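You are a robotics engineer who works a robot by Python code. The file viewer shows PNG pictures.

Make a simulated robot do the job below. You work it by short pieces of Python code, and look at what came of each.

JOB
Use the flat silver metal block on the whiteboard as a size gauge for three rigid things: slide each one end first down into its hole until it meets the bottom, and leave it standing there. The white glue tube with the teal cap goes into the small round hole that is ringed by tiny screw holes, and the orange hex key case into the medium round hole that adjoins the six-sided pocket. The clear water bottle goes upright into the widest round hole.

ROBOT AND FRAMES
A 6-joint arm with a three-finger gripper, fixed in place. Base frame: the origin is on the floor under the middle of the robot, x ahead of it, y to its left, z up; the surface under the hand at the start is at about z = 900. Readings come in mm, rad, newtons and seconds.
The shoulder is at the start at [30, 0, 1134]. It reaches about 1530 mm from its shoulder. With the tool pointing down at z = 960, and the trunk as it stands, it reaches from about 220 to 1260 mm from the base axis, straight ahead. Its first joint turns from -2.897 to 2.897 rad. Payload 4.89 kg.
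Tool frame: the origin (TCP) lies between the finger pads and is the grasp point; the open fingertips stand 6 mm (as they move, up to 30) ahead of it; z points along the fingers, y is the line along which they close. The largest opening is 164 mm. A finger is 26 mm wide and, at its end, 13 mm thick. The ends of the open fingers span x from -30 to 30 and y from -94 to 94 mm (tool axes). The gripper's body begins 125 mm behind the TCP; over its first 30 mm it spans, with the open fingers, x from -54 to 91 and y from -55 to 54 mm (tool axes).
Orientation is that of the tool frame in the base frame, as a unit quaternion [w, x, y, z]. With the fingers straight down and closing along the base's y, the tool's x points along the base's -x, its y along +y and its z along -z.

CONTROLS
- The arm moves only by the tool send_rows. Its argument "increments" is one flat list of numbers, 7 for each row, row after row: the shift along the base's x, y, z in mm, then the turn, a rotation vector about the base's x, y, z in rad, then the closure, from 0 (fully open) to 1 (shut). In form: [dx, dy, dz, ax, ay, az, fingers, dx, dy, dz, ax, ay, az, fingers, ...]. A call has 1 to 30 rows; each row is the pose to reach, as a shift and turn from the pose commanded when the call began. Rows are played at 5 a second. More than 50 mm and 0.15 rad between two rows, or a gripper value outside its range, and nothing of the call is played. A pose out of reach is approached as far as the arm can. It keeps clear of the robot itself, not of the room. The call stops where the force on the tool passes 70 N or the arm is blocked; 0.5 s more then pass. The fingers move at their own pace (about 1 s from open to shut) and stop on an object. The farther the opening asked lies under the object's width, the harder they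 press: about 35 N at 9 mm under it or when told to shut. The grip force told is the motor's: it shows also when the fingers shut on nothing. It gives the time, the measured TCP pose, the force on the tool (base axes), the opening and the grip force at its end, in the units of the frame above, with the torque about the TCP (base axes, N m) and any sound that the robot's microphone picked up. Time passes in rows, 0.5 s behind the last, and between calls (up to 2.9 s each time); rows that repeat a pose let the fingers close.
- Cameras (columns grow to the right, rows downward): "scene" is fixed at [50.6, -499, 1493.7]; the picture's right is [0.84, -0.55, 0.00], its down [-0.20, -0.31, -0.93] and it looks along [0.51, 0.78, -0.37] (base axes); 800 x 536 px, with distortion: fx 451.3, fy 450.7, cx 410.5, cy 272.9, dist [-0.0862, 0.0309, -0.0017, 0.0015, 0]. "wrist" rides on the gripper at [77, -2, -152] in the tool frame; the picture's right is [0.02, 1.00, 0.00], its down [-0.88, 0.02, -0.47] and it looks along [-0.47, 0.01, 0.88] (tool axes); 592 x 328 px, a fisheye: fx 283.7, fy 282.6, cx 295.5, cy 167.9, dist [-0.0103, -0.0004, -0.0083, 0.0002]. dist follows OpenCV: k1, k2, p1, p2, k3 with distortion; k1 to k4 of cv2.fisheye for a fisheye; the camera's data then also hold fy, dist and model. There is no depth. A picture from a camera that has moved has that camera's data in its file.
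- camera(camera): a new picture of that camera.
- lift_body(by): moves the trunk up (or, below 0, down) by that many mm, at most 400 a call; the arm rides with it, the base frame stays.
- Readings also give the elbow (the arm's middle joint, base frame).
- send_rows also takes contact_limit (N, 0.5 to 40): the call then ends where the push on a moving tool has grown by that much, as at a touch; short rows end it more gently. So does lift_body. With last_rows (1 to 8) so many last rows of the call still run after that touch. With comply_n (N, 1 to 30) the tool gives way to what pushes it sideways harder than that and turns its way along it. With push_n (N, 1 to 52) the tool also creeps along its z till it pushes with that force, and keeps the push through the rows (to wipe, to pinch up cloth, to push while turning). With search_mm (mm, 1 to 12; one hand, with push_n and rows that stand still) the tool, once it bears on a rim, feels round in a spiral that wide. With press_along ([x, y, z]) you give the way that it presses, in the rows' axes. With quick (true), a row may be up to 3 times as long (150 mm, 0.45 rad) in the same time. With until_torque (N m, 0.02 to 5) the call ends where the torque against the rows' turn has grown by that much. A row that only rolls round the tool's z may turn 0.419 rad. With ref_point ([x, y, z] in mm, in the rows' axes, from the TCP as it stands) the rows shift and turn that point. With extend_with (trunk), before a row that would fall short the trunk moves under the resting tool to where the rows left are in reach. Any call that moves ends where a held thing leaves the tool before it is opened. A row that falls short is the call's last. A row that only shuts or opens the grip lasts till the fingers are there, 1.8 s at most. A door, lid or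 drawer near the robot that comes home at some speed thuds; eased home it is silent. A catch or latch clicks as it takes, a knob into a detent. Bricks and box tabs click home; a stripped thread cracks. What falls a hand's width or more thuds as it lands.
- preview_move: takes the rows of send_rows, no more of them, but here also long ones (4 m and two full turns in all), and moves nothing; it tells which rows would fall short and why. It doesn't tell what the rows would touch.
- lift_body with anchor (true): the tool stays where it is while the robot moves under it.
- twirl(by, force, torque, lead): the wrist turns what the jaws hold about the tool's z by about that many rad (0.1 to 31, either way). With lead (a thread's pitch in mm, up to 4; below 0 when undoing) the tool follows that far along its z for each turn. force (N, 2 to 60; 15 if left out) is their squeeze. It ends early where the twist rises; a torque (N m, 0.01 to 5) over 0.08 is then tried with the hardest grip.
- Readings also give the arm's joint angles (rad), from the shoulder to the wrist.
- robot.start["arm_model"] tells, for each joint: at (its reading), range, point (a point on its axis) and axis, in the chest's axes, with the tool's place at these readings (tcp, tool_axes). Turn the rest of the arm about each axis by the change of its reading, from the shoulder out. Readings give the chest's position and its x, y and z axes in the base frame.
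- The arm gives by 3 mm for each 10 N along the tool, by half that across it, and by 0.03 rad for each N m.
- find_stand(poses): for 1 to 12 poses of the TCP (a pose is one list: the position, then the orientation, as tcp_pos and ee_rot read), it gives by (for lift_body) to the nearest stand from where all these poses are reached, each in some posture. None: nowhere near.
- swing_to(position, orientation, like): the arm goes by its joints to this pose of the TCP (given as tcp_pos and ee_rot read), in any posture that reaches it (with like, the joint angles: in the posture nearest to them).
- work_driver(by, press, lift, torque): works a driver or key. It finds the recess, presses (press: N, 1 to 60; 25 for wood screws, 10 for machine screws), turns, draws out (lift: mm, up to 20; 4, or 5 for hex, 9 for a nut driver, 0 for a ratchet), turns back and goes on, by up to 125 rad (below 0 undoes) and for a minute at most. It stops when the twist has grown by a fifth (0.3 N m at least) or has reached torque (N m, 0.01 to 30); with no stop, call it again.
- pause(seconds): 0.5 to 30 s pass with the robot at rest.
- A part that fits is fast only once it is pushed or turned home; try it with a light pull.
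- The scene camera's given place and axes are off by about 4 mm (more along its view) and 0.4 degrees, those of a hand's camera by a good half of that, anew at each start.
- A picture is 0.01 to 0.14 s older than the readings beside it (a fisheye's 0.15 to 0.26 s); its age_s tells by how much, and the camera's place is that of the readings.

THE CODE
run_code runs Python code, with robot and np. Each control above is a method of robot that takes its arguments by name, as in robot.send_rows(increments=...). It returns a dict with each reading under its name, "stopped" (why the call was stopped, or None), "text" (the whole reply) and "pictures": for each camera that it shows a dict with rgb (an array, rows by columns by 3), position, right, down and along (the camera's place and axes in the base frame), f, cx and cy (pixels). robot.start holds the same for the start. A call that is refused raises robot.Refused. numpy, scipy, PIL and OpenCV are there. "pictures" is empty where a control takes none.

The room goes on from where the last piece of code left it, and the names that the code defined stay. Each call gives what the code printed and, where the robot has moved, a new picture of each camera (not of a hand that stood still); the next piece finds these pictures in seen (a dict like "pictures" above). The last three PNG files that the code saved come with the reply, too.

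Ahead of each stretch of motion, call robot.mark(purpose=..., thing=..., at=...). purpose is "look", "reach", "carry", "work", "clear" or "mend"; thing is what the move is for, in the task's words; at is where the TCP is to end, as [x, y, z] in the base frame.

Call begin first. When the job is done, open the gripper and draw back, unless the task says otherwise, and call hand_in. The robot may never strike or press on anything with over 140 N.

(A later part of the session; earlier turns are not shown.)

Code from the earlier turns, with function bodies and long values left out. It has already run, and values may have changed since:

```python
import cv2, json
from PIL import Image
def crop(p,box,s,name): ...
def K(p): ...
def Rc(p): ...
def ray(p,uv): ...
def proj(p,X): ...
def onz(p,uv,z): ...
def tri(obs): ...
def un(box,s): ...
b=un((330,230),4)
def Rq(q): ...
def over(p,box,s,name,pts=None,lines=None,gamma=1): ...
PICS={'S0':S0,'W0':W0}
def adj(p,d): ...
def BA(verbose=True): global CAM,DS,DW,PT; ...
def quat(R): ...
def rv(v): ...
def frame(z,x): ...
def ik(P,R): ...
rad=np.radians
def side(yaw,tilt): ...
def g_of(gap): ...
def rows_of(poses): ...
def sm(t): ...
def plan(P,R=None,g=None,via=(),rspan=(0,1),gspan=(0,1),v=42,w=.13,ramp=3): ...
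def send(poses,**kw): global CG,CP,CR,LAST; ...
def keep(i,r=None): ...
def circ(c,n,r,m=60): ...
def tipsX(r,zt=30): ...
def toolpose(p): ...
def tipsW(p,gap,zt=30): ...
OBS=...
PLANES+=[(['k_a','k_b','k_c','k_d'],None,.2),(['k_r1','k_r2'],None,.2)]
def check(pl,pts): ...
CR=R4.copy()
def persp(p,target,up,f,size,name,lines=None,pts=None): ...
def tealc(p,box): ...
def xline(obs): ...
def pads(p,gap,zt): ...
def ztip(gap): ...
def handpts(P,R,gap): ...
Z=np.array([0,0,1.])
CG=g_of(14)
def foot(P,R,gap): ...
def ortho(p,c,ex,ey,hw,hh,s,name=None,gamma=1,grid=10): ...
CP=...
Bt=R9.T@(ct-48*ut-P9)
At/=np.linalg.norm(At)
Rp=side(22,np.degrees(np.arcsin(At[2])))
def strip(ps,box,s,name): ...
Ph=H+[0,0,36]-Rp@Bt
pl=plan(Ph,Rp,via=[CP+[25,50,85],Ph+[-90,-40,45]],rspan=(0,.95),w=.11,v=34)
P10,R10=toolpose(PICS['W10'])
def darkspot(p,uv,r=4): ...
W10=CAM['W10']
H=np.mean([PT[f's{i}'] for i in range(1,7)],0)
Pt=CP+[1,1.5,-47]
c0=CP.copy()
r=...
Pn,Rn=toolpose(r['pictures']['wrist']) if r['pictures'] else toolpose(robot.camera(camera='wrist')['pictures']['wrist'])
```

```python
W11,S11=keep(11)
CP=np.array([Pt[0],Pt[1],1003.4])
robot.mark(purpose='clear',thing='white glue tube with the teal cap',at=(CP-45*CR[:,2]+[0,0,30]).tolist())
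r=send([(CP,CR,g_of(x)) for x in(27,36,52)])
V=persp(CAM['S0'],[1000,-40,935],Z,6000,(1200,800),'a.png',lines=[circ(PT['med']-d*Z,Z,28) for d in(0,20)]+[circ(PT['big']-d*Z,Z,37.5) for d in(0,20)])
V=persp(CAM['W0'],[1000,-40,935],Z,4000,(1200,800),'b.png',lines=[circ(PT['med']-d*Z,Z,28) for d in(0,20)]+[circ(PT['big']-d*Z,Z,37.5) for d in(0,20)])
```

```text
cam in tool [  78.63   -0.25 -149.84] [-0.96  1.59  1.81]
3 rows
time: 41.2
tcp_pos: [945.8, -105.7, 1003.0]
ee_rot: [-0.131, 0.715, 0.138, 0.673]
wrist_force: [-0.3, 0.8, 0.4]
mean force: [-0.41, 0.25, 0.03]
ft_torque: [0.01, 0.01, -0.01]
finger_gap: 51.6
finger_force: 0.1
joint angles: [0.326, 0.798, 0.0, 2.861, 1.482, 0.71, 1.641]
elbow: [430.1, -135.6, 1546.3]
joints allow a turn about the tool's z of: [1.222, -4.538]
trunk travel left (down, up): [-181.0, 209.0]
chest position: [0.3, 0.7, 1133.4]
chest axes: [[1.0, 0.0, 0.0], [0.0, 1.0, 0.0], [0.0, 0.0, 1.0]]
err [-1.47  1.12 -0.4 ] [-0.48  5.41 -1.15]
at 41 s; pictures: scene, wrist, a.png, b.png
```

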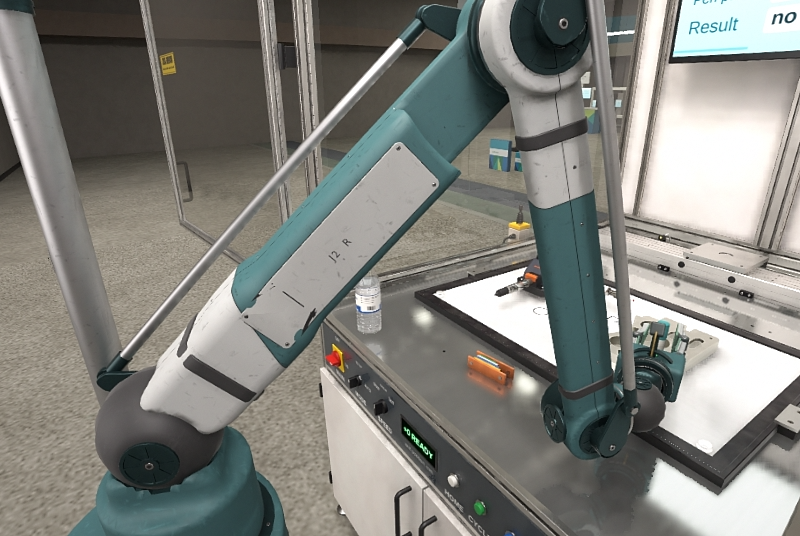

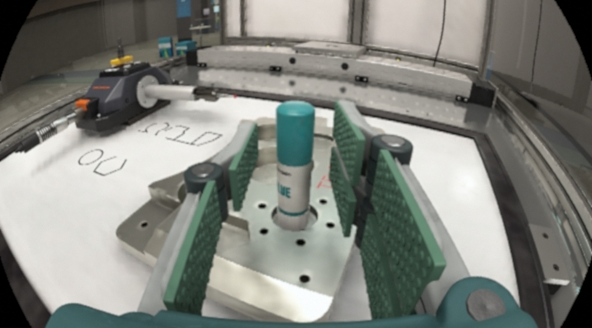

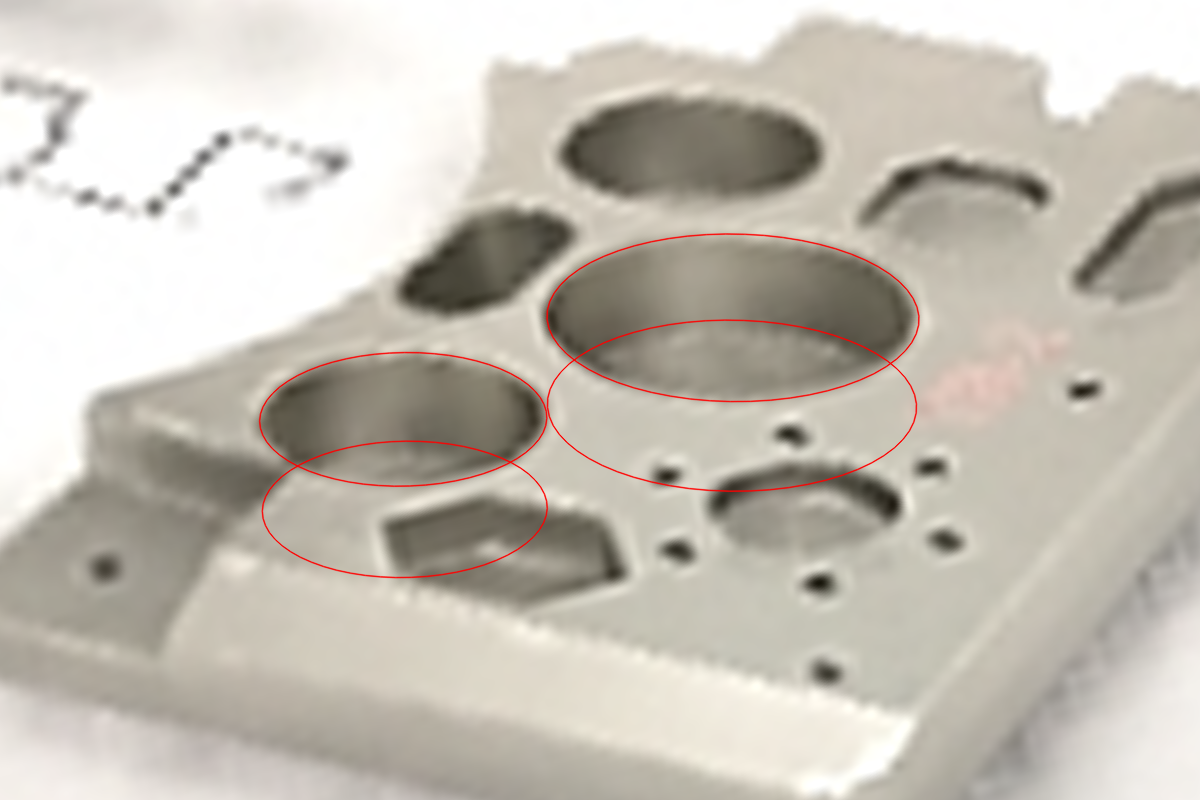

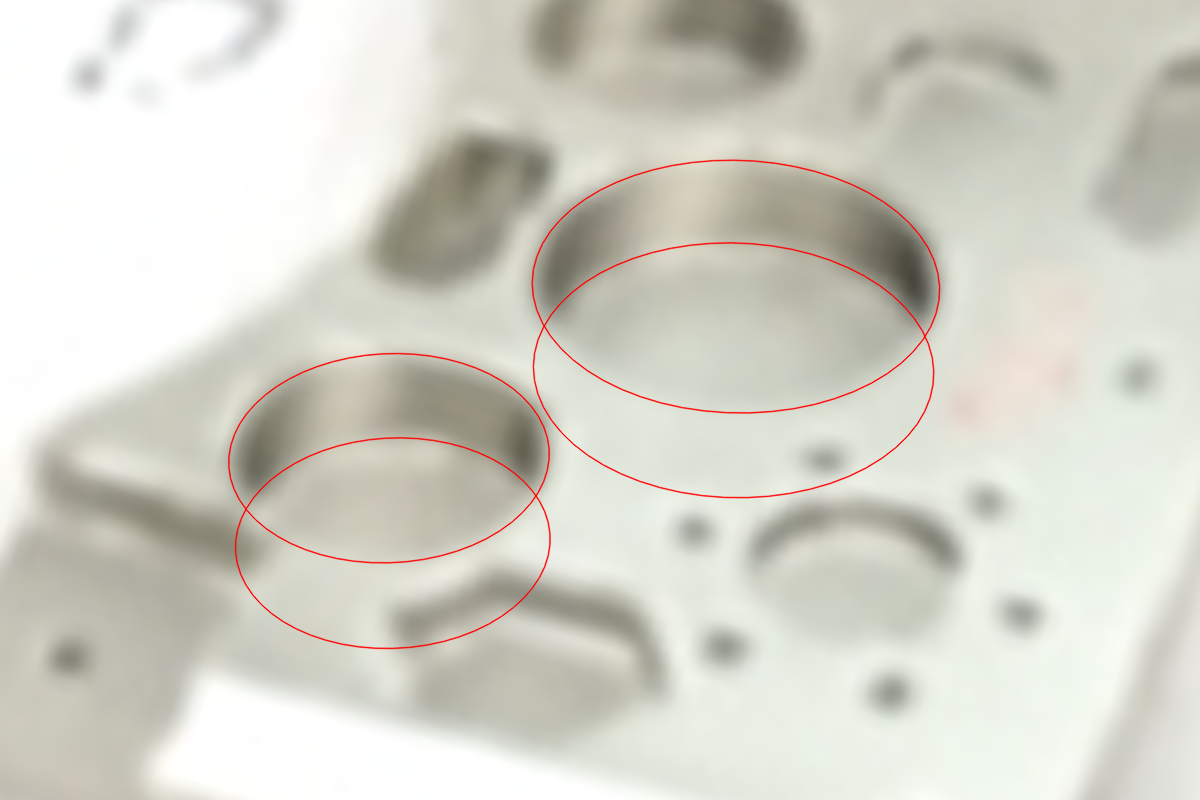

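```python
W12,S12=keep(12)
kc=np.mean([PT['k_'+c_] for c_ in 'abcd'],0);uk=PT['k_c']+PT['k_d']-PT['k_a']-PT['k_b'];uk[2]=0;uk/=np.linalg.norm(uk);print(kc,uk)
al=rad(12);Rk=frame(-uk*np.sin(al)-Z*np.cos(al),uk)
tip=kc+uk*11;tip[2]=899.3+2+30*np.sin(al);Pk=tip-30*Rk[:,2];print(Pk)
pl=plan(Pk-55*Rk[:,2],Rk,g_of(62),via=[CP-130*CR[:,2]+[0,0,70],Pk-130*Rk[:,2]+[30,-40,0]],rspan=(.08,.97),gspan=(.3,.8))
def glue_clear(P,R,gap):
    F,B=handpts(P,R,gap);A=np.r_[F,B];d=np.hypot(*(A[:,:2]-[966,-99]).T)-12.5;return np.hypot(np.maximum(d,0),np.maximum(A[:,2]-1032,0)).min()
for P,R,g in pl:
    F,B=handpts(P,R,163.5*(1-g));print(P,ik(P,R),round(F[:,2].min()),round(B[:,2].min()),round(glue_clear(P,R,163.5*(1-g))))
print(robot.preview_move(increments=rows_of(pl))['text'])
```

```text
cam in tool [  78.54   -0.31 -149.71] [-0.98  1.56  1.65]
[664.12 112.63 929.46] [-0.16  0.99  0.  ]
[661.33 129.64 936.88]
[ 939.13 -109.62 1008.46] [0.34 0.79 2.86 1.49 0.72 1.63] 977 961 13
[ 921.94 -112.5  1018.14] [0.35 0.76 2.87 1.49 0.73 1.63] 987 971 16
[ 896.34 -110.06 1030.23] [0.37 0.7  2.85 1.42 0.79 1.64] 998 988 30
[ 870.31 -100.44 1039.88] [0.38 0.62 2.81 1.31 0.86 1.64] 1007 1006 49
[ 849.75  -88.42 1045.73] [0.38 0.55 2.76 1.2  0.92 1.63] 1013 1021 65
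[ 832.36  -75.56 1049.48] [0.37 0.49 2.71 1.1  0.97 1.62] 1017 1035 81
[ 817.02  -62.34 1051.87] [0.35 0.43 2.65 1.   1.02 1.62] 1017 1049 96
[ 803.09  -48.92 1053.29] [0.33 0.38 2.6  0.89 1.05 1.61] 1016 1063 111
[ 790.17  -35.35 1053.94] [0.29 0.33 2.55 0.79 1.09 1.61] 1014 1076 126
[ 777.98  -21.61 1053.93] [0.26 0.29 2.5  0.68 1.12 1.61] 1012 1089 141
[ 766.29   -7.65 1053.31] [0.21 0.26 2.46 0.57 1.15 1.62] 1010 1101 156
[ 754.95    6.6  1052.11] [0.16 0.24 2.42 0.46 1.19 1.63] 1009 1113 171
[ 743.78   21.26 1050.29] [0.11 0.22 2.39 0.36 1.23 1.64] 1007 1124 186
[ 732.64   36.45 1047.76] [0.05 0.22 2.36 0.25 1.27 1.66] 1005 1133 202
[ 721.36   52.37 1044.36] [-0.01  0.22  2.35  0.15  1.32  1.67] 1004 1141 218
[ 709.72   69.28 1039.79] [-0.08  0.22  2.34  0.06  1.38  1.68] 1002 1147 236
[ 697.37   87.6  1033.46] [-0.14  0.24  2.34 -0.03  1.44  1.69] 998 1149 256
[ 683.74  108.04 1023.94] [-0.21  0.27  2.36 -0.12  1.51  1.7 ] 990 1138 280
[ 671.91  125.37 1012.12] [-0.27  0.3   2.38 -0.18  1.57  1.71] 979 1124 301
[663.21 136.95 999.02] [-0.31  0.32  2.41 -0.21  1.6   1.71] 964 1110 316
[659.48 140.93 990.68] [-0.31  0.33  2.43 -0.21  1.6   1.72] 956 1102 321
every row is in reach
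at 41 s; pictures: scene, wrist
```

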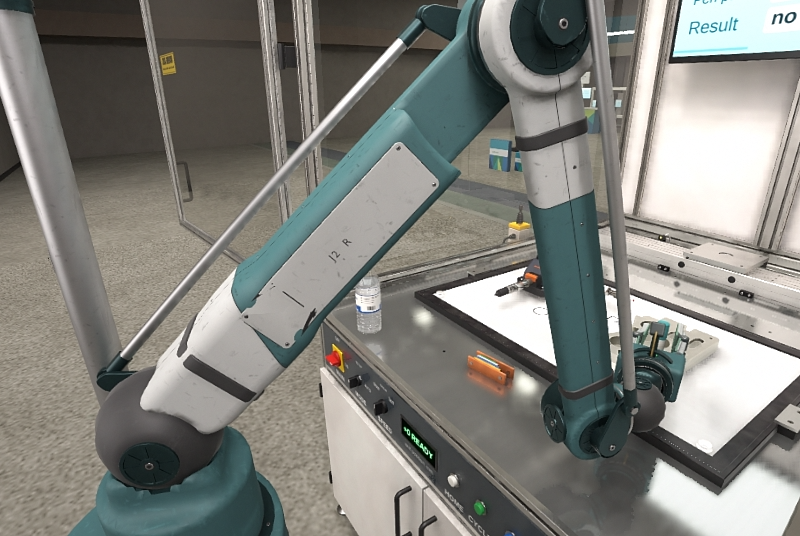

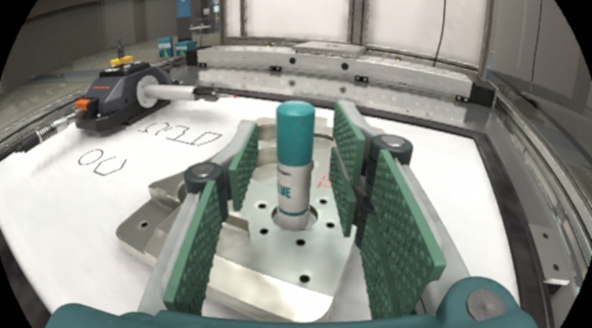

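```python
robot.mark(purpose='reach',thing='orange hex key case',at=Pk.tolist())
r=send(pl)
```

```text
21 rows
time: 45.9
tcp_pos: [661.1, 141.0, 992.5]
ee_rot: [0.082, 0.645, 0.757, -0.067]
wrist_force: [-0.8, 1.1, 1.1]
ft_torque: [-0.01, -0.05, 0.03]
finger_gap: 63.0
finger_force: 0.0
joint angles: [-0.318, 0.33, 0.0, 2.424, -0.211, 1.6, 1.723]
elbow: [210.6, 60.1, 1696.4]
joints allow a turn about the tool's z of: [1.222, -4.712]
trunk travel left (down, up): [-181.0, 209.0]
chest position: [0.2, 0.7, 1133.4]
chest axes: [[1.0, 0.0001, 0.0001], [-0.0001, 1.0, 0.0001], [-0.0001, -0.0001, 1.0]]
err [1.62 0.07 1.82] [-1.94 -4.71 -2.61]
at 46 s; pictures: scene, wrist
```

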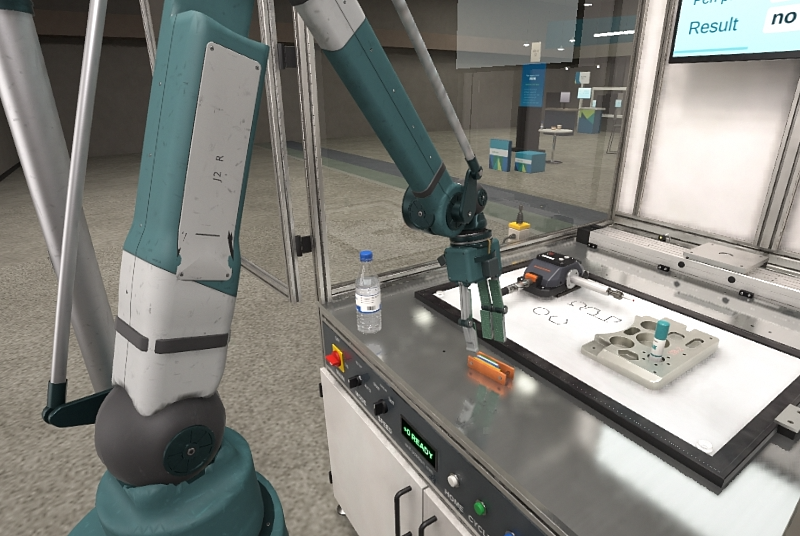

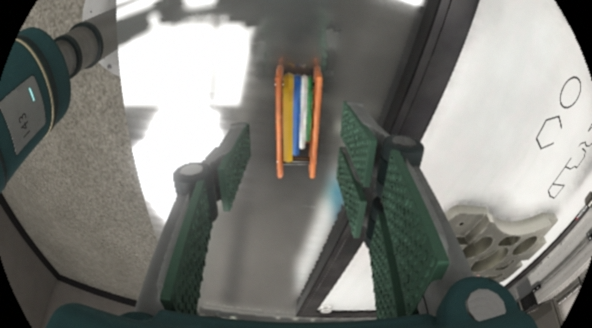

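```python
W13,S13=keep(13);P13,R13=toolpose(PICS['W13']);print(P13)
nk=np.array([uk[1],-uk[0],0])
def box(c,u,n,h,L=103.8,Wd=33.8,Hh=30):
    V=lambda i,j,k: c+i*u*L/2+j*n*Wd/2+k*h*Hh/2
    E=[]
    for a_ in(-1,1):
        for b_ in(-1,1): E+=[np.linspace(V(-1,a_,b_),V(1,a_,b_),12),np.linspace(V(a_,-1,b_),V(a_,1,b_),5),np.linspace(V(a_,b_,-1),V(a_,b_,1),5)]
    return E
over(W13,(250,45,350,190),7,'a.png',None,box(kc-15*Z,uk,nk,Z));crop(W13,(250,45,350,190),7,'b.png')
_=ortho(W13,kc,uk,nk,62,26,9,'c.png')
```

```text
cam in tool [  77.44   -1.74 -151.2 ] [-0.7  -2.31 -0.51]
[661.22 141.29 991.74]
at 46 s; pictures: a.png, b.png, c.png
```

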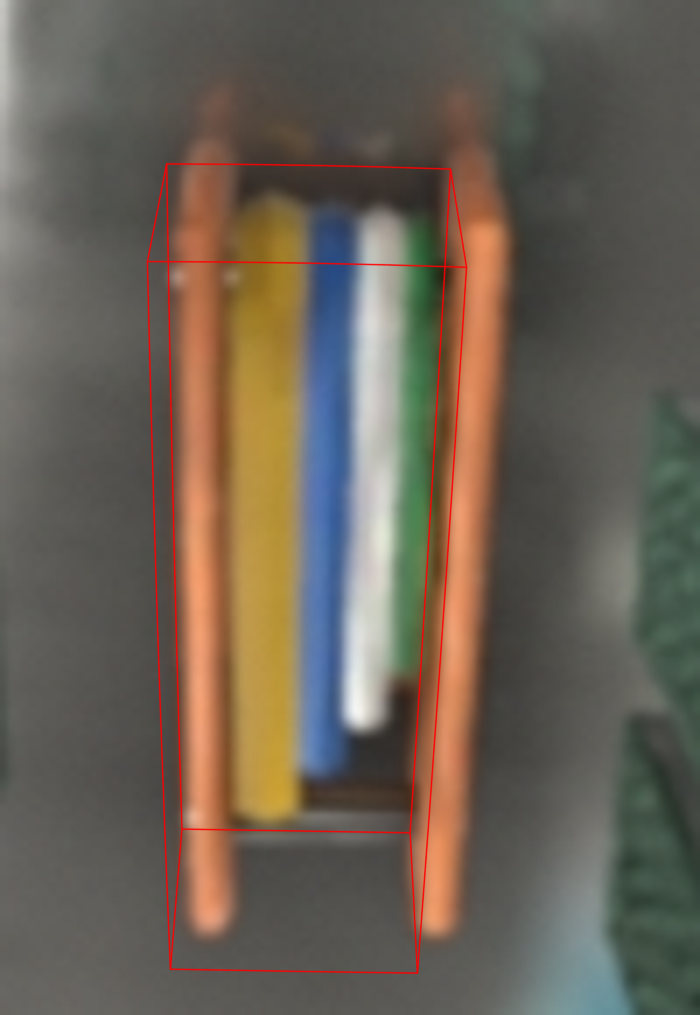

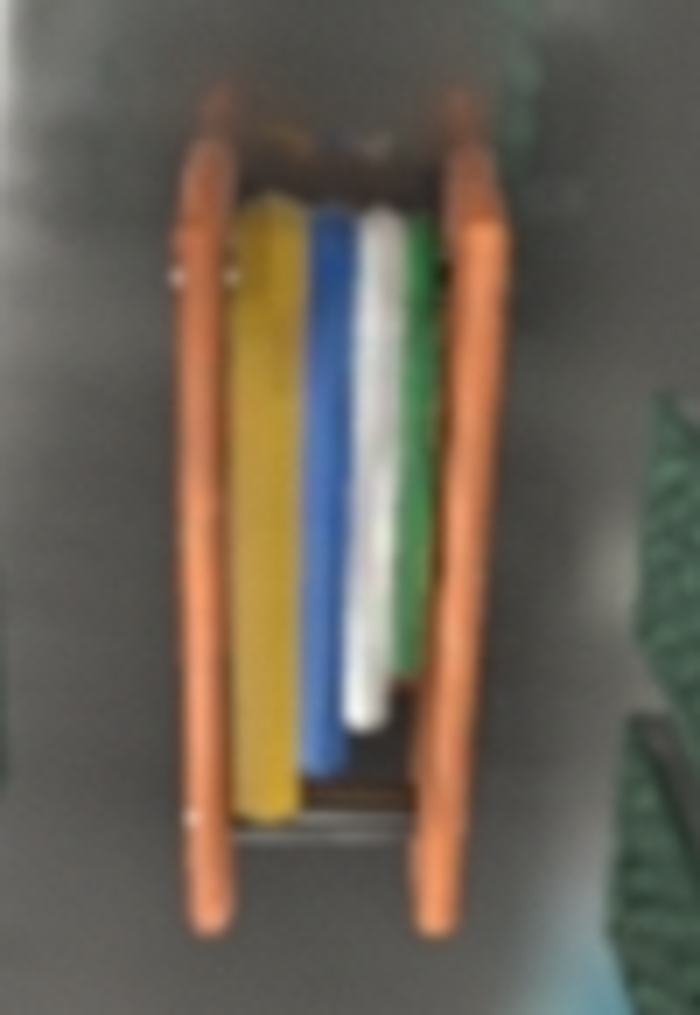

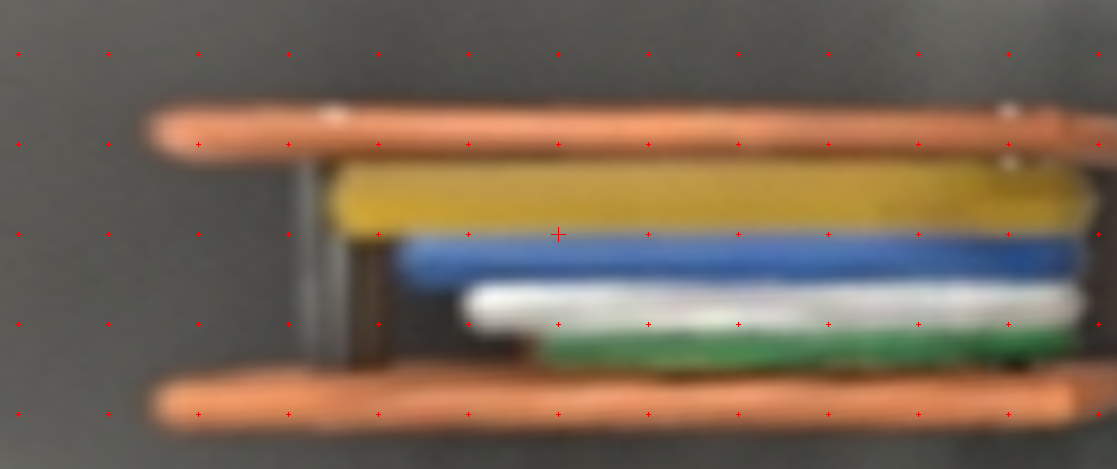

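```python
for k in list(PICS):
    if k not in('S0','W0','W1','W10','W12','W13'): OLD[k]=PICS.pop(k)
w=un((250,45),7)
OBS+=[('W13','k_a',w(190,936),.5),('W13','k_b',w(456,938),.5),('W13','k_c',w(509,220),.5),('W13','k_d',w(174,220),.8)]
for k in('s1','s2','s3','s5','s6','h1','h3'):
    q=darkspot(W12,proj(W12,PT[k])[0],2);OBS.append(('W12',k,q,.3))
BA(False)
for k in('k_a','k_b','k_c','k_d','k_r1','k_r2','med','big','small'): print(k,PT[k])
kc=np.mean([PT['k_'+c_] for c_ in 'abcd'],0);uk=PT['k_c']+PT['k_d']-PT['k_a']-PT['k_b'];KL=np.linalg.norm(uk)/2;uk[2]=0;uk/=np.linalg.norm(uk);nk=np.array([uk[1],-uk[0],0])
KW=(PT['k_b']+PT['k_c']-PT['k_a']-PT['k_d'])@nk/2;KH=kc[2]-899.3;print(kc,uk*100,KL,KW,KH)
E=box(kc-KH/2*Z,uk,nk,Z,KL,KW,KH)
over(CAM['W13'],(250,45,350,190),6,'a.png',None,E);over(CAM['S0'],(455,340,530,400),12,'b.png',None,E)
```

```text
cost 28.897196247619096 n 142 DS [-0.41  7.44  0.09 -6.78  1.39  3.45] DW [ 0.09  0.05 -0.96 -6.21  2.65 -0.87] sd [0.45 0.45 0.64 1.23 1.3  1.35]
k_a [658.37  61.89 926.53]
k_b [693.61  68.61 926.53]
k_c [676.17 171.51 926.55]
k_d [641.4  164.86 926.56]
k_r1 [655.41  73.42 913.21]
k_r2 [642.35 153.96 913.22]
med [965.57 -13.92 941.72]
big [1034.02  -53.22  941.72]
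small [966.91 -99.29 941.72]
[667.39 116.72 926.54] [-16.49  98.63   0.  ] 104.36213227395623 35.62943839790523 27.24283948803918
at 46 s; pictures: a.png, b.png
```

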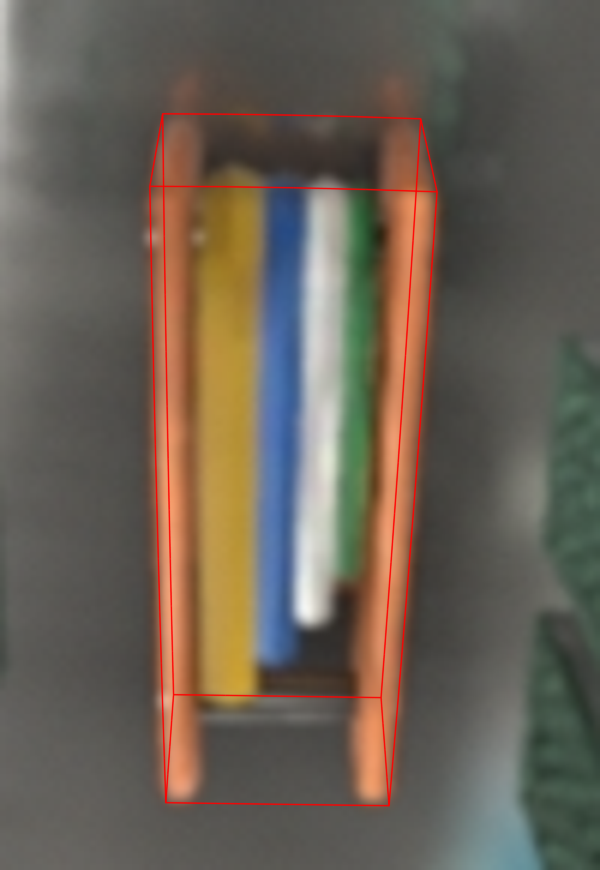

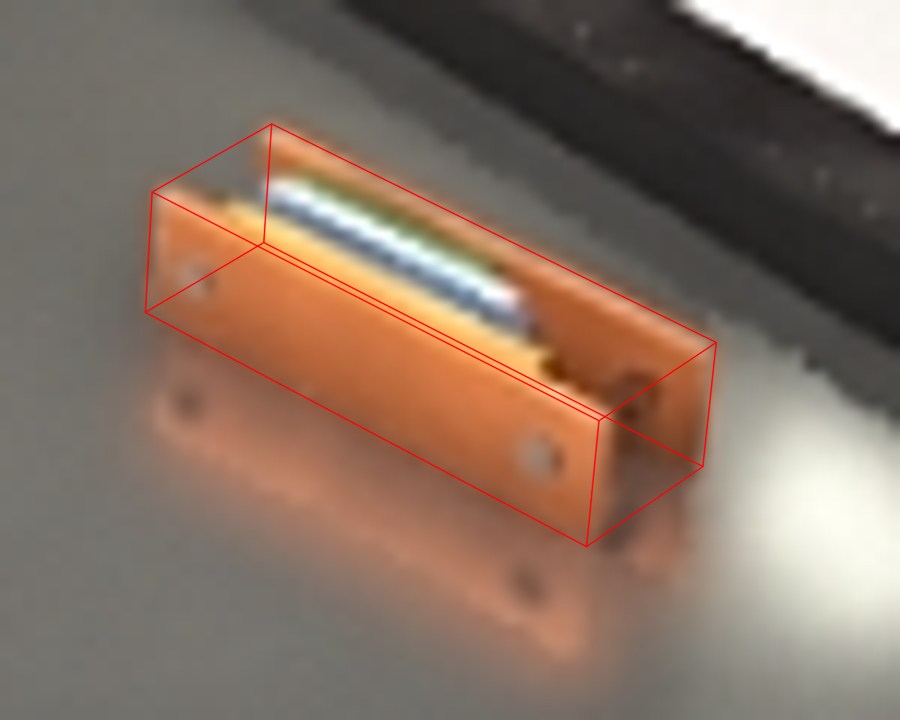

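```python
Rk=frame(-uk*np.sin(al)-Z*np.cos(al),uk)
tip=kc+uk*4.3;tip[2]=899.3+2.2+30*np.sin(al);Pk=tip-30*Rk[:,2]+[-.8,0,0];print(Pk)
robot.mark(purpose='reach',thing='orange hex key case',at=Pk.tolist())
r=send(plan(Pk,Rk,v=14,ramp=1),contact_limit=4)
if not r['stopped']: r=send([(CP,CR,g_of(27))])
```

```text
[664.85 127.11 937.08]
5 rows
time: 48.5
tcp_pos: [664.3, 127.7, 937.3]
ee_rot: [0.081, 0.645, 0.757, -0.066]
wrist_force: [0.1, 0.4, -0.3]
ft_torque: [-0.01, -0.02, 0.01]
finger_gap: 63.0
finger_force: 0.1
joint angles: [-0.293, 0.412, 0.0, 2.531, -0.209, 1.595, 1.7]
elbow: [257.0, 69.6, 1680.7]
joints allow a turn about the tool's z of: [1.222, -4.712]
trunk travel left (down, up): [-181.0, 209.0]
chest position: [0.2, 0.7, 1133.4]
chest axes: [[1.0, 0.0, 0.0001], [0.0, 1.0, 0.0], [-0.0001, 0.0, 1.0]]
err [-0.55  0.59  0.22] [ 0.87 -4.48 -5.72]
1 rows
time: 49.4
tcp_pos: [664.6, 127.7, 937.2]
ee_rot: [0.082, 0.641, 0.76, -0.067]
wrist_force: [-0.3, 0.1, -0.2]
mean force: [0.12, -0.03, -0.08]
ft_torque: [0.08, -0.03, 0.01]
finger_gap: 36.1
finger_force: 30.4
joint angles: [-0.293, 0.412, 0.0, 2.532, -0.211, 1.593, 1.691]
elbow: [256.3, 69.2, 1678.7]
joints allow a turn about the tool's z of: [1.222, -4.712]
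trunk travel left (down, up): [-181.0, 209.0]
chest position: [0.3, 0.7, 1133.4]
chest axes: [[1.0, 0.0, 0.0], [0.0, 1.0, 0.0], [0.0, 0.0, 1.0]]
err [-0.25  0.59  0.12] [-2.16 -3.7   4.18]
at 49 s; pictures: scene, wrist
```

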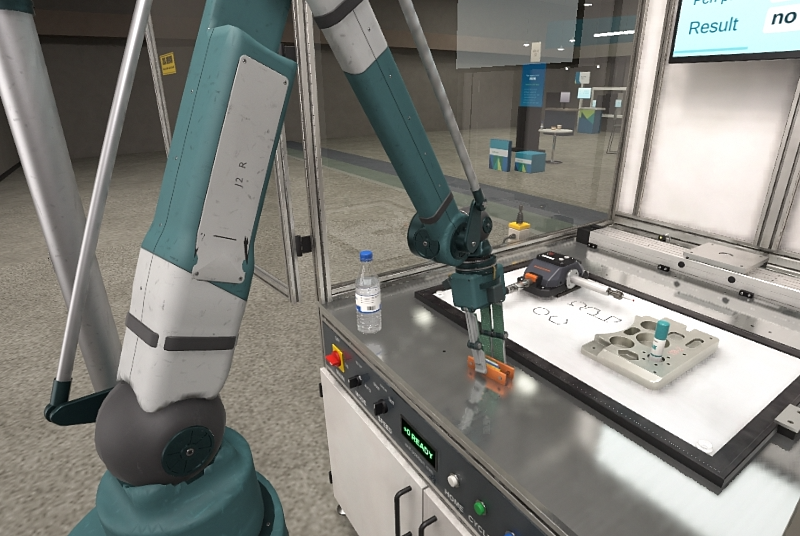

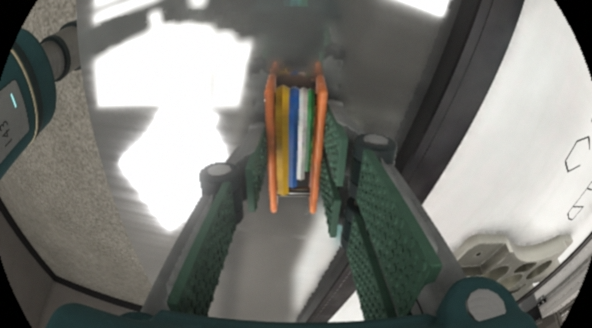

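```python
W14,S14=keep(14);P14,R14=toolpose(PICS['W14']);print(P14)
Kt=R14.T@(kc-KH/2*Z-uk*KL/2-P14);Ka=R14.T@(-uk);print(Kt,Ka*100)
Kt[1]=0;Ka[1]=0;Ka/=np.linalg.norm(Ka);tk=np.degrees(np.arcsin(Ka[2]));print(tk)
def kbox(P,R): return box(P+R@(Kt-Ka*KL/2),R@Ka,R[:,1],np.cross(R@Ka,R[:,1]),KL,KW,KH)
over(W14,(245,50,350,225),6,'a.png',None,kbox(P14,R14))
HM=PT['med'].copy();Rp=side(15,tk);Ph=HM+[0,0,35]-Rp@Kt
pl=plan(Ph,Rp,via=[CP+[0,0,130],Ph+[-100,0,50]],rspan=(.06,.95),w=.12,v=36)
for P,R,g in pl+[(Ph-55*Z,Rp,CG)]:
    F,B=handpts(P,R,36);print(P,ik(P,R),np.round(P+R@Kt),round(np.vstack(kbox(P,R))[:,2].min()),round(F[:,2].min()),round(B[:,2].min()),round(glue_clear(P,R,36)))
print(robot.preview_move(increments=rows_of(pl+[(Ph-55*Z,Rp,CG)]))['text'])
```

```text
cam in tool [  76.3    -1.04 -152.9 ] [-0.32  0.92  0.7 ]
[665.31 127.75 938.  ]
[-56.71  -0.05  37.85] [-97.77  -0.34  21.02]
12.132488524042802
[665.11 126.89 945.68] [-0.29  0.4   2.51 -0.21  1.6   1.69] [676.  64. 920.] 907 910 1057 309
[667.32 125.07 962.65] [-0.29  0.37  2.48 -0.2   1.59  1.69] [678.  63. 937.] 923 927 1074 309
[673.95 119.71 984.15] [-0.25  0.33  2.44 -0.16  1.54  1.72] [682.  59. 955.] 941 951 1097 304
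[ 684.92  111.05 1003.84] [-0.21  0.28  2.4  -0.09  1.48  1.75] [691.  52. 970.] 955 970 1118 290
[ 696.75  101.95 1017.96] [-0.16  0.25  2.38 -0.02  1.41  1.77] [701.  45. 980.] 964 983 1132 275
[ 708.87   92.87 1028.68] [-0.12  0.23  2.37  0.04  1.35  1.79] [712.  39. 987.] 970 992 1134 261
[ 721.06   83.96 1037.11] [-0.07  0.22  2.37  0.11  1.29  1.8 ] [723.  34. 991.] 975 999 1133 246
[ 733.29   75.24 1043.87] [-0.03  0.21  2.37  0.19  1.23  1.82] [734.  29. 994.] 978 1004 1130 232
[ 745.58   66.72 1049.36] [0.01 0.21 2.39 0.26 1.17 1.83] [746.  24. 996.] 980 1009 1125 219
[ 757.97   58.37 1053.82] [0.04 0.22 2.41 0.34 1.12 1.85] [759.  20. 997.] 982 1013 1119 205
[ 770.53   50.16 1057.41] [0.07 0.23 2.43 0.41 1.06 1.86] [772.  17. 998.] 983 1017 1112 190
[ 783.35   42.06 1060.24] [0.1  0.24 2.46 0.49 1.01 1.88] [786.  13. 999.] 985 1021 1104 176
[ 796.53   34.05 1062.36] [0.13 0.27 2.5  0.57 0.95 1.89] [801.  10. 999.] 986 1024 1095 161
[ 810.2    26.1  1063.79] [0.15 0.3  2.54 0.64 0.89 1.91] [817.   7. 999.] 988 1027 1086 146
[ 824.55   18.19 1064.5 ] [0.16 0.33 2.58 0.72 0.83 1.93] [833.   4. 998.] 989 1028 1077 130
[ 839.82   10.3  1064.42] [0.17 0.37 2.63 0.79 0.77 1.95] [851.   1. 998.] 990 1028 1068 114
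[ 856.41    2.43 1063.35] [0.17 0.41 2.67 0.86 0.7  1.97] [871.  -3. 997.] 991 1027 1058 97
[ 874.98   -5.38 1060.96] [0.17 0.47 2.72 0.94 0.62 1.99] [892.  -6. 995.] 991 1025 1047 79
[ 896.9   -12.96 1056.39] [0.17 0.53 2.76 1.01 0.54 2.  ] [918. -10. 992.] 990 1020 1036 60
[ 917.69  -18.05 1050.11] [0.16 0.58 2.79 1.07 0.48 2.01] [941. -12. 986.] 986 1014 1025 47
[ 933.56  -20.13 1043.8 ] [0.15 0.61 2.79 1.08 0.46 2.02] [958. -14. 980.] 980 1008 1017 37
[ 941.34  -20.41 1040.12] [0.15 0.62 2.78 1.08 0.46 2.02] [966. -14. 977.] 977 1005 1014 33
[941.34 -20.41 985.12] [0.15 0.73 2.88 1.08 0.46 2.02] [966. -14. 922.] 922 950 959 31
every row is in reach
at 49 s; pictures: scene, wrist, a.png
```

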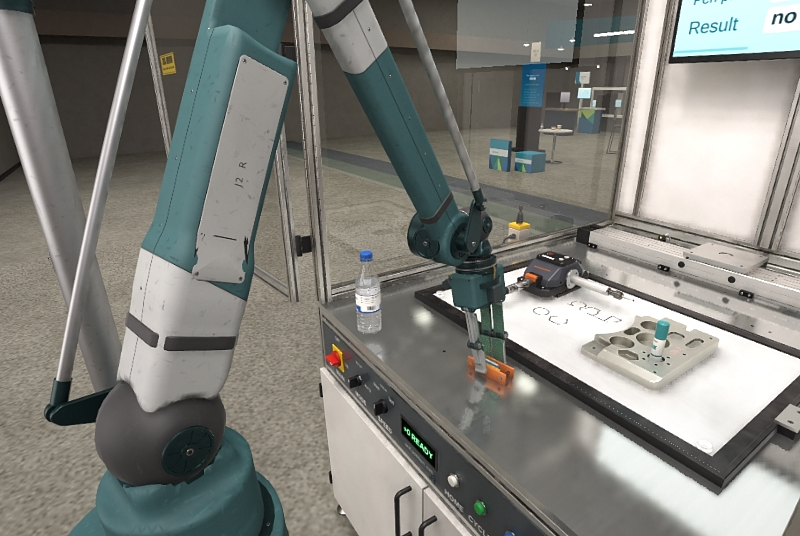

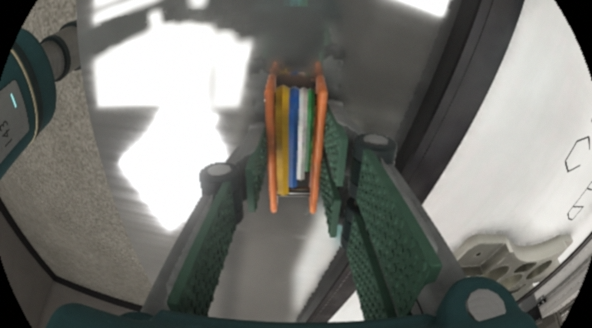

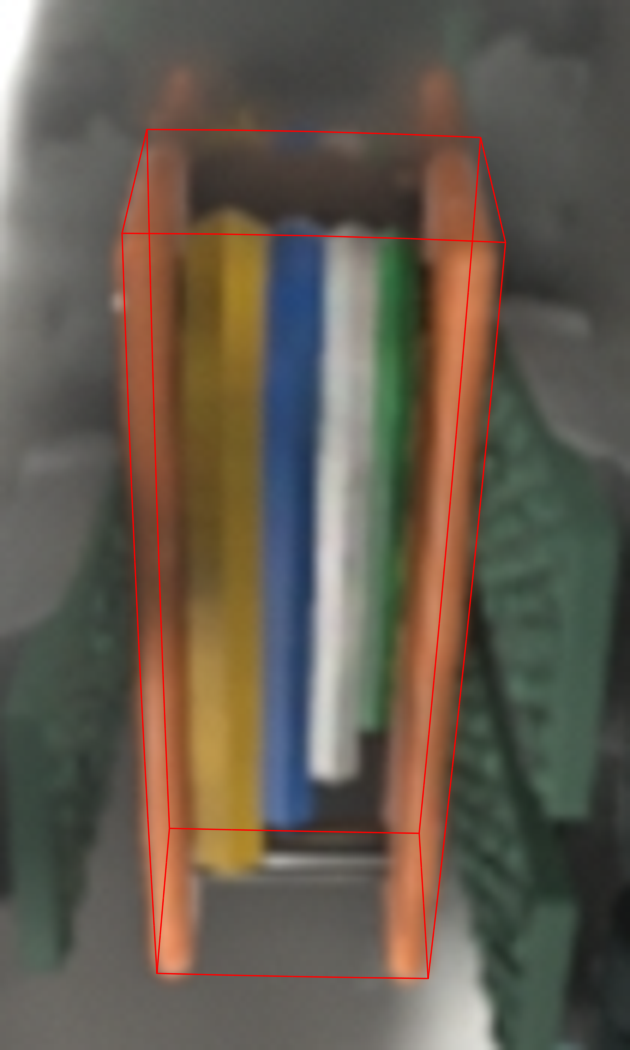

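```python
robot.mark(purpose='carry',thing='orange hex key case',at=(Ph-55*Z).tolist())
r=send(pl)
```

```text
22 rows
time: 54.2
tcp_pos: [942.3, -19.9, 1040.9]
ee_rot: [-0.083, 0.772, 0.103, 0.621]
wrist_force: [-0.4, 1.0, -1.6]
ft_torque: [-0.07, 0.04, -0.01]
finger_gap: 36.1
finger_force: 30.2
joint angles: [0.152, 0.62, 0.0, 2.779, 1.075, 0.466, 2.021]
elbow: [371.7, -52.7, 1616.9]
joints allow a turn about the tool's z of: [0.873, -4.887]
trunk travel left (down, up): [-181.0, 209.0]
chest position: [0.2, 0.7, 1133.4]
chest axes: [[1.0, 0.0, 0.0], [0.0, 1.0, 0.0], [0.0, 0.0, 1.0]]
err [0.96 0.51 0.78] [-0.87  4.09  3.66]
at 54 s; pictures: scene, wrist
```

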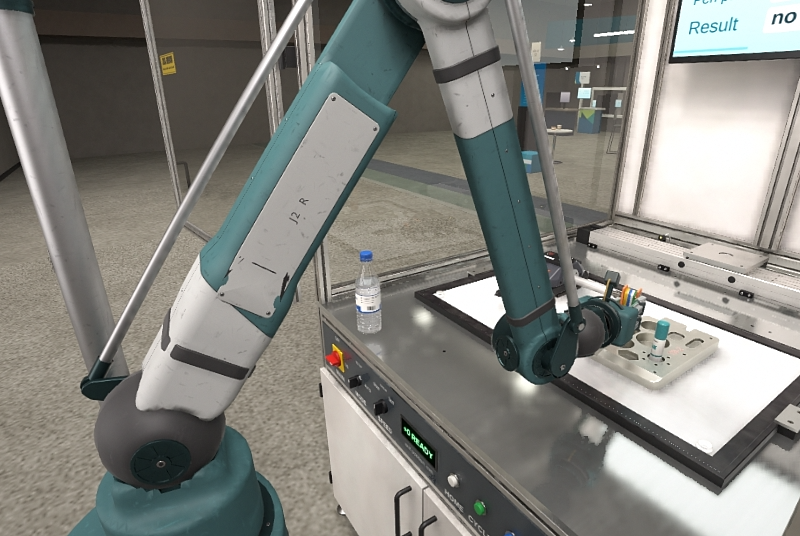

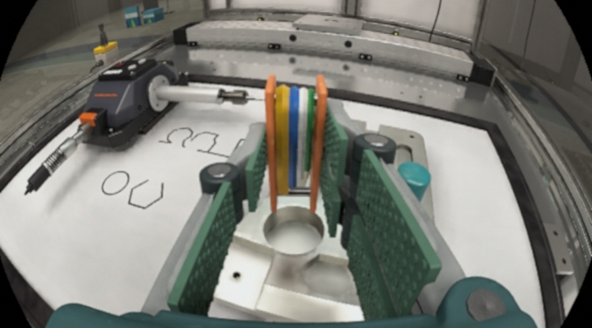

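```python
W15,S15=keep(15);P15,R15=toolpose(PICS['W15']);print(P15,P15+R15@Kt,R15@Ka*100,HM)
over(W15,(220,65,370,300),5,'a.png',[PT['h3']],kbox(P15,R15)+[circ(HM,Z,27.5),circ(HM-20*Z,Z,27.5)])
_=ortho(W15,HM,[1,0,0],[0,-1,0],45,45,10,'b.png',1.5)
```

```text
cam in tool [  76.5    -1.68 -150.63] [-0.6  1.2  0.5]
[ 943.77  -19.62 1040.58] [967.74 -13.04 977.09] [  -0.36   -0.01 -100.  ] [965.57 -13.92 941.72]
at 54 s; pictures: a.png, b.png
```

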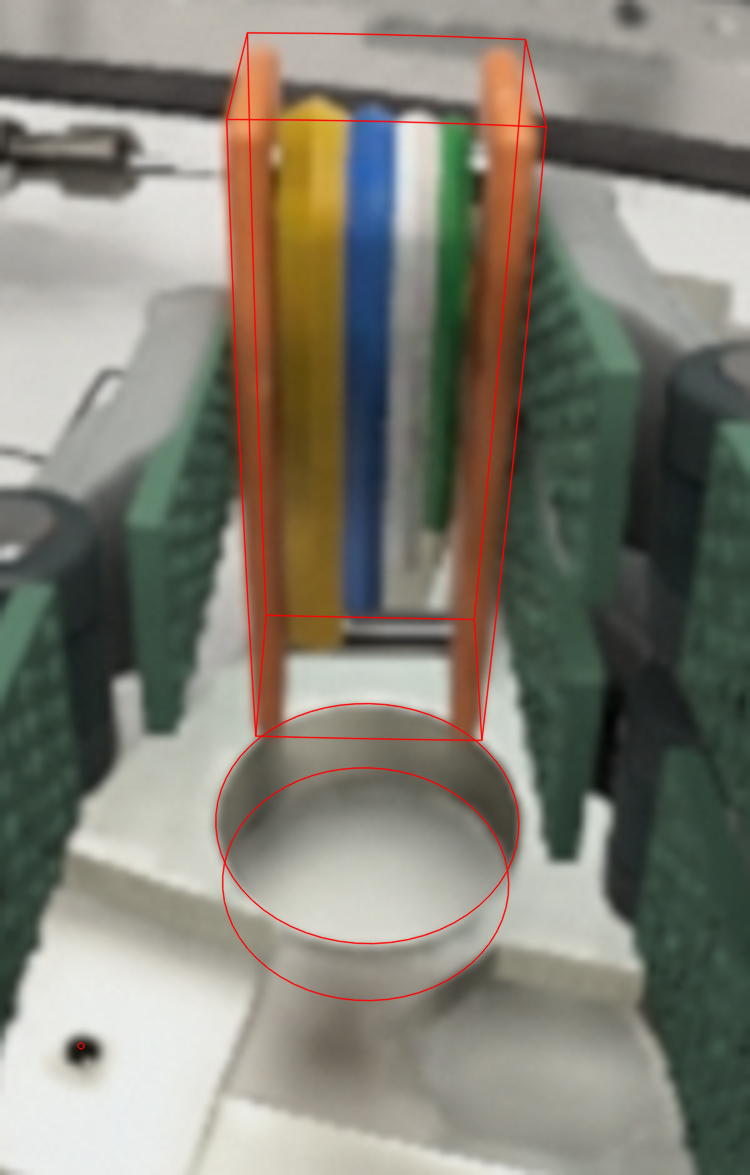

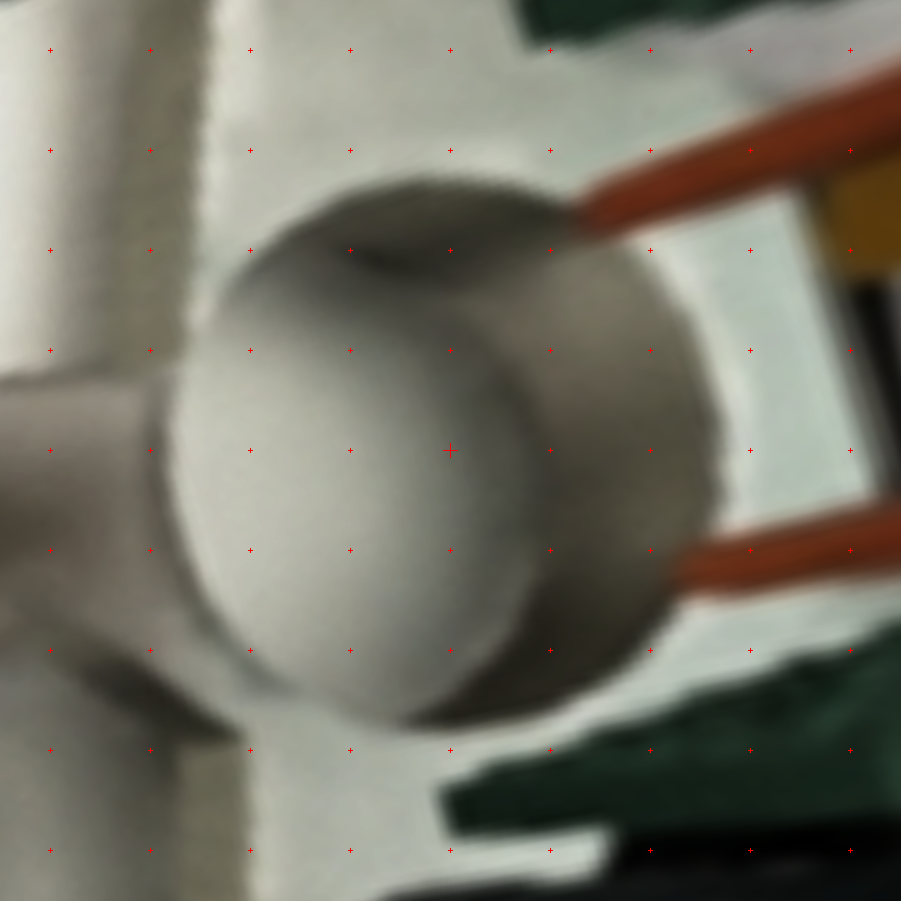

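```python
c0=CP.copy();d=np.array([-2.2,-1.2,0])
r=send([(c0+d*.7-12*Z,CR,CG)]+[(c0+d-z*Z,CR,CG) for z in(28,40,50,53,55,57,59,61)],contact_limit=4)
Pn,Rn=toolpose(robot.camera(camera='wrist')['pictures']['wrist']);print(Pn,Pn+Rn@Kt,Rn@Ka*100)
```

```text
9 rows
time: 57.7
tcp_pos: [937.2, -21.2, 985.0]
ee_rot: [-0.083, 0.772, 0.103, 0.622]
wrist_force: [0.5, -0.1, 0.2]
ft_torque: [0.04, -0.03, 0.0]
finger_gap: 36.1
finger_force: 29.8
joint angles: [0.155, 0.73, 0.0, 2.882, 1.086, 0.469, 2.011]
elbow: [421.5, -61.1, 1574.9]
joints allow a turn about the tool's z of: [0.873, -4.887]
trunk travel left (down, up): [-181.0, 209.0]
chest position: [0.3, 0.7, 1133.4]
chest axes: [[1.0, 0.0, 0.0], [0.0, 1.0, 0.0], [0.0, 0.0, 1.0]]
stopped in row 9: the force on the tool changed by as much as was asked; the commanded pose now lies on the row's line, as far along as the tool got
err [-1.94  0.41  5.88] [-0.67  2.54  3.49]
[939.31 -21.77 985.2 ] [963.56 -15.06 921.82] [   0.07    0.17 -100.  ]
at 58 s; pictures: scene, wrist
```

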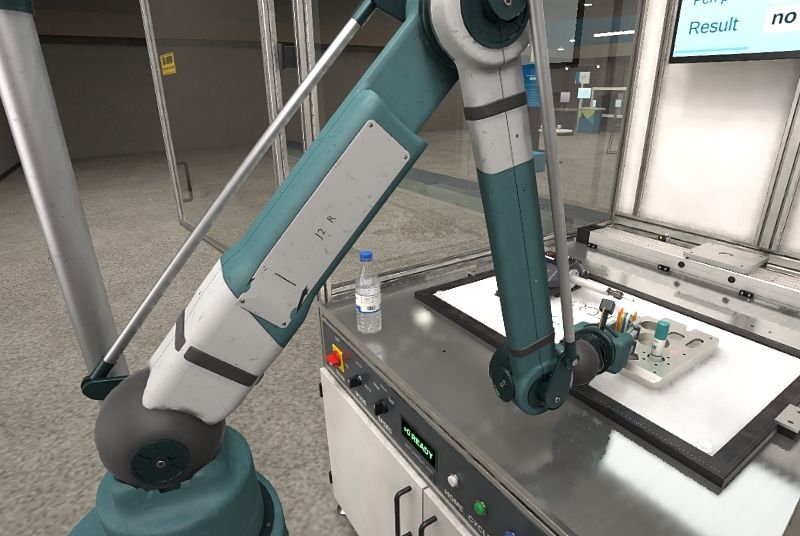

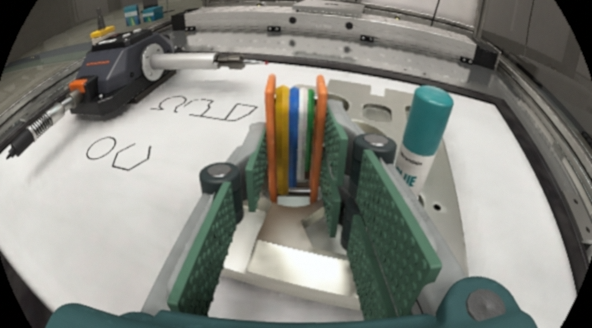

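```python
CP=np.array([*(c0+d)[:2],985.0])
robot.mark(purpose='clear',thing='orange hex key case',at=(CP-45*CR[:,2]+[0,0,30]).tolist())
r=send([(CP,CR,g_of(x)) for x in(38,47,56)])
S=CAM['S0']
pb=onz(S,b(158,392),899.3)[0];print(pb)
h=pb-S['position'];h[2]=0;h/=np.linalg.norm(h);ex=np.array([h[1],-h[0],0])
V=persp(S,pb+105*Z,Z,5000,(600,1000),'a.png',lines=[circ(pb+z*Z,Z,rr) for z,rr in[(0,28),(12,32.5),(62,32.5),(140,32.5),(195,15.5),(213,15.5)]]);Image.fromarray(V['rgb']).save('b.png')
V=persp(CAM['W0'],pb+60*Z,Z,2500,(1000,800),'c.png',lines=[circ(pb+z*Z,Z,rr) for z,rr in[(0,28),(12,32.5),(62,32.5),(140,32.5)]]+[np.linspace([527,y,z],[900,y,z],20) for y,z in[(625,899),(625,939)]])
```

```text
3 rows
time: 59.0
tcp_pos: [937.2, -21.2, 985.0]
ee_rot: [-0.083, 0.771, 0.102, 0.623]
wrist_force: [0.6, -0.5, 1.4]
mean force: [0.12, -0.1, 0.19]
ft_torque: [0.02, 0.02, 0.02]
finger_gap: 56.4
finger_force: 0.1
joint angles: [0.155, 0.73, 0.0, 2.883, 1.087, 0.468, 2.009]
elbow: [424.2, -61.8, 1576.0]
joints allow a turn about the tool's z of: [0.873, -4.887]
trunk travel left (down, up): [-181.0, 209.0]
chest position: [0.3, 0.7, 1133.4]
chest axes: [[1.0, 0.0, 0.0], [0.0, 1.0, 0.0], [0.0, 0.0, 1.0]]
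err [-1.94  0.41  0.  ] [ 0.95 -0.08  1.99]
[540.53 449.77 899.3 ]
at 59 s; pictures: scene, wrist, a.png, b.png, c.png
```

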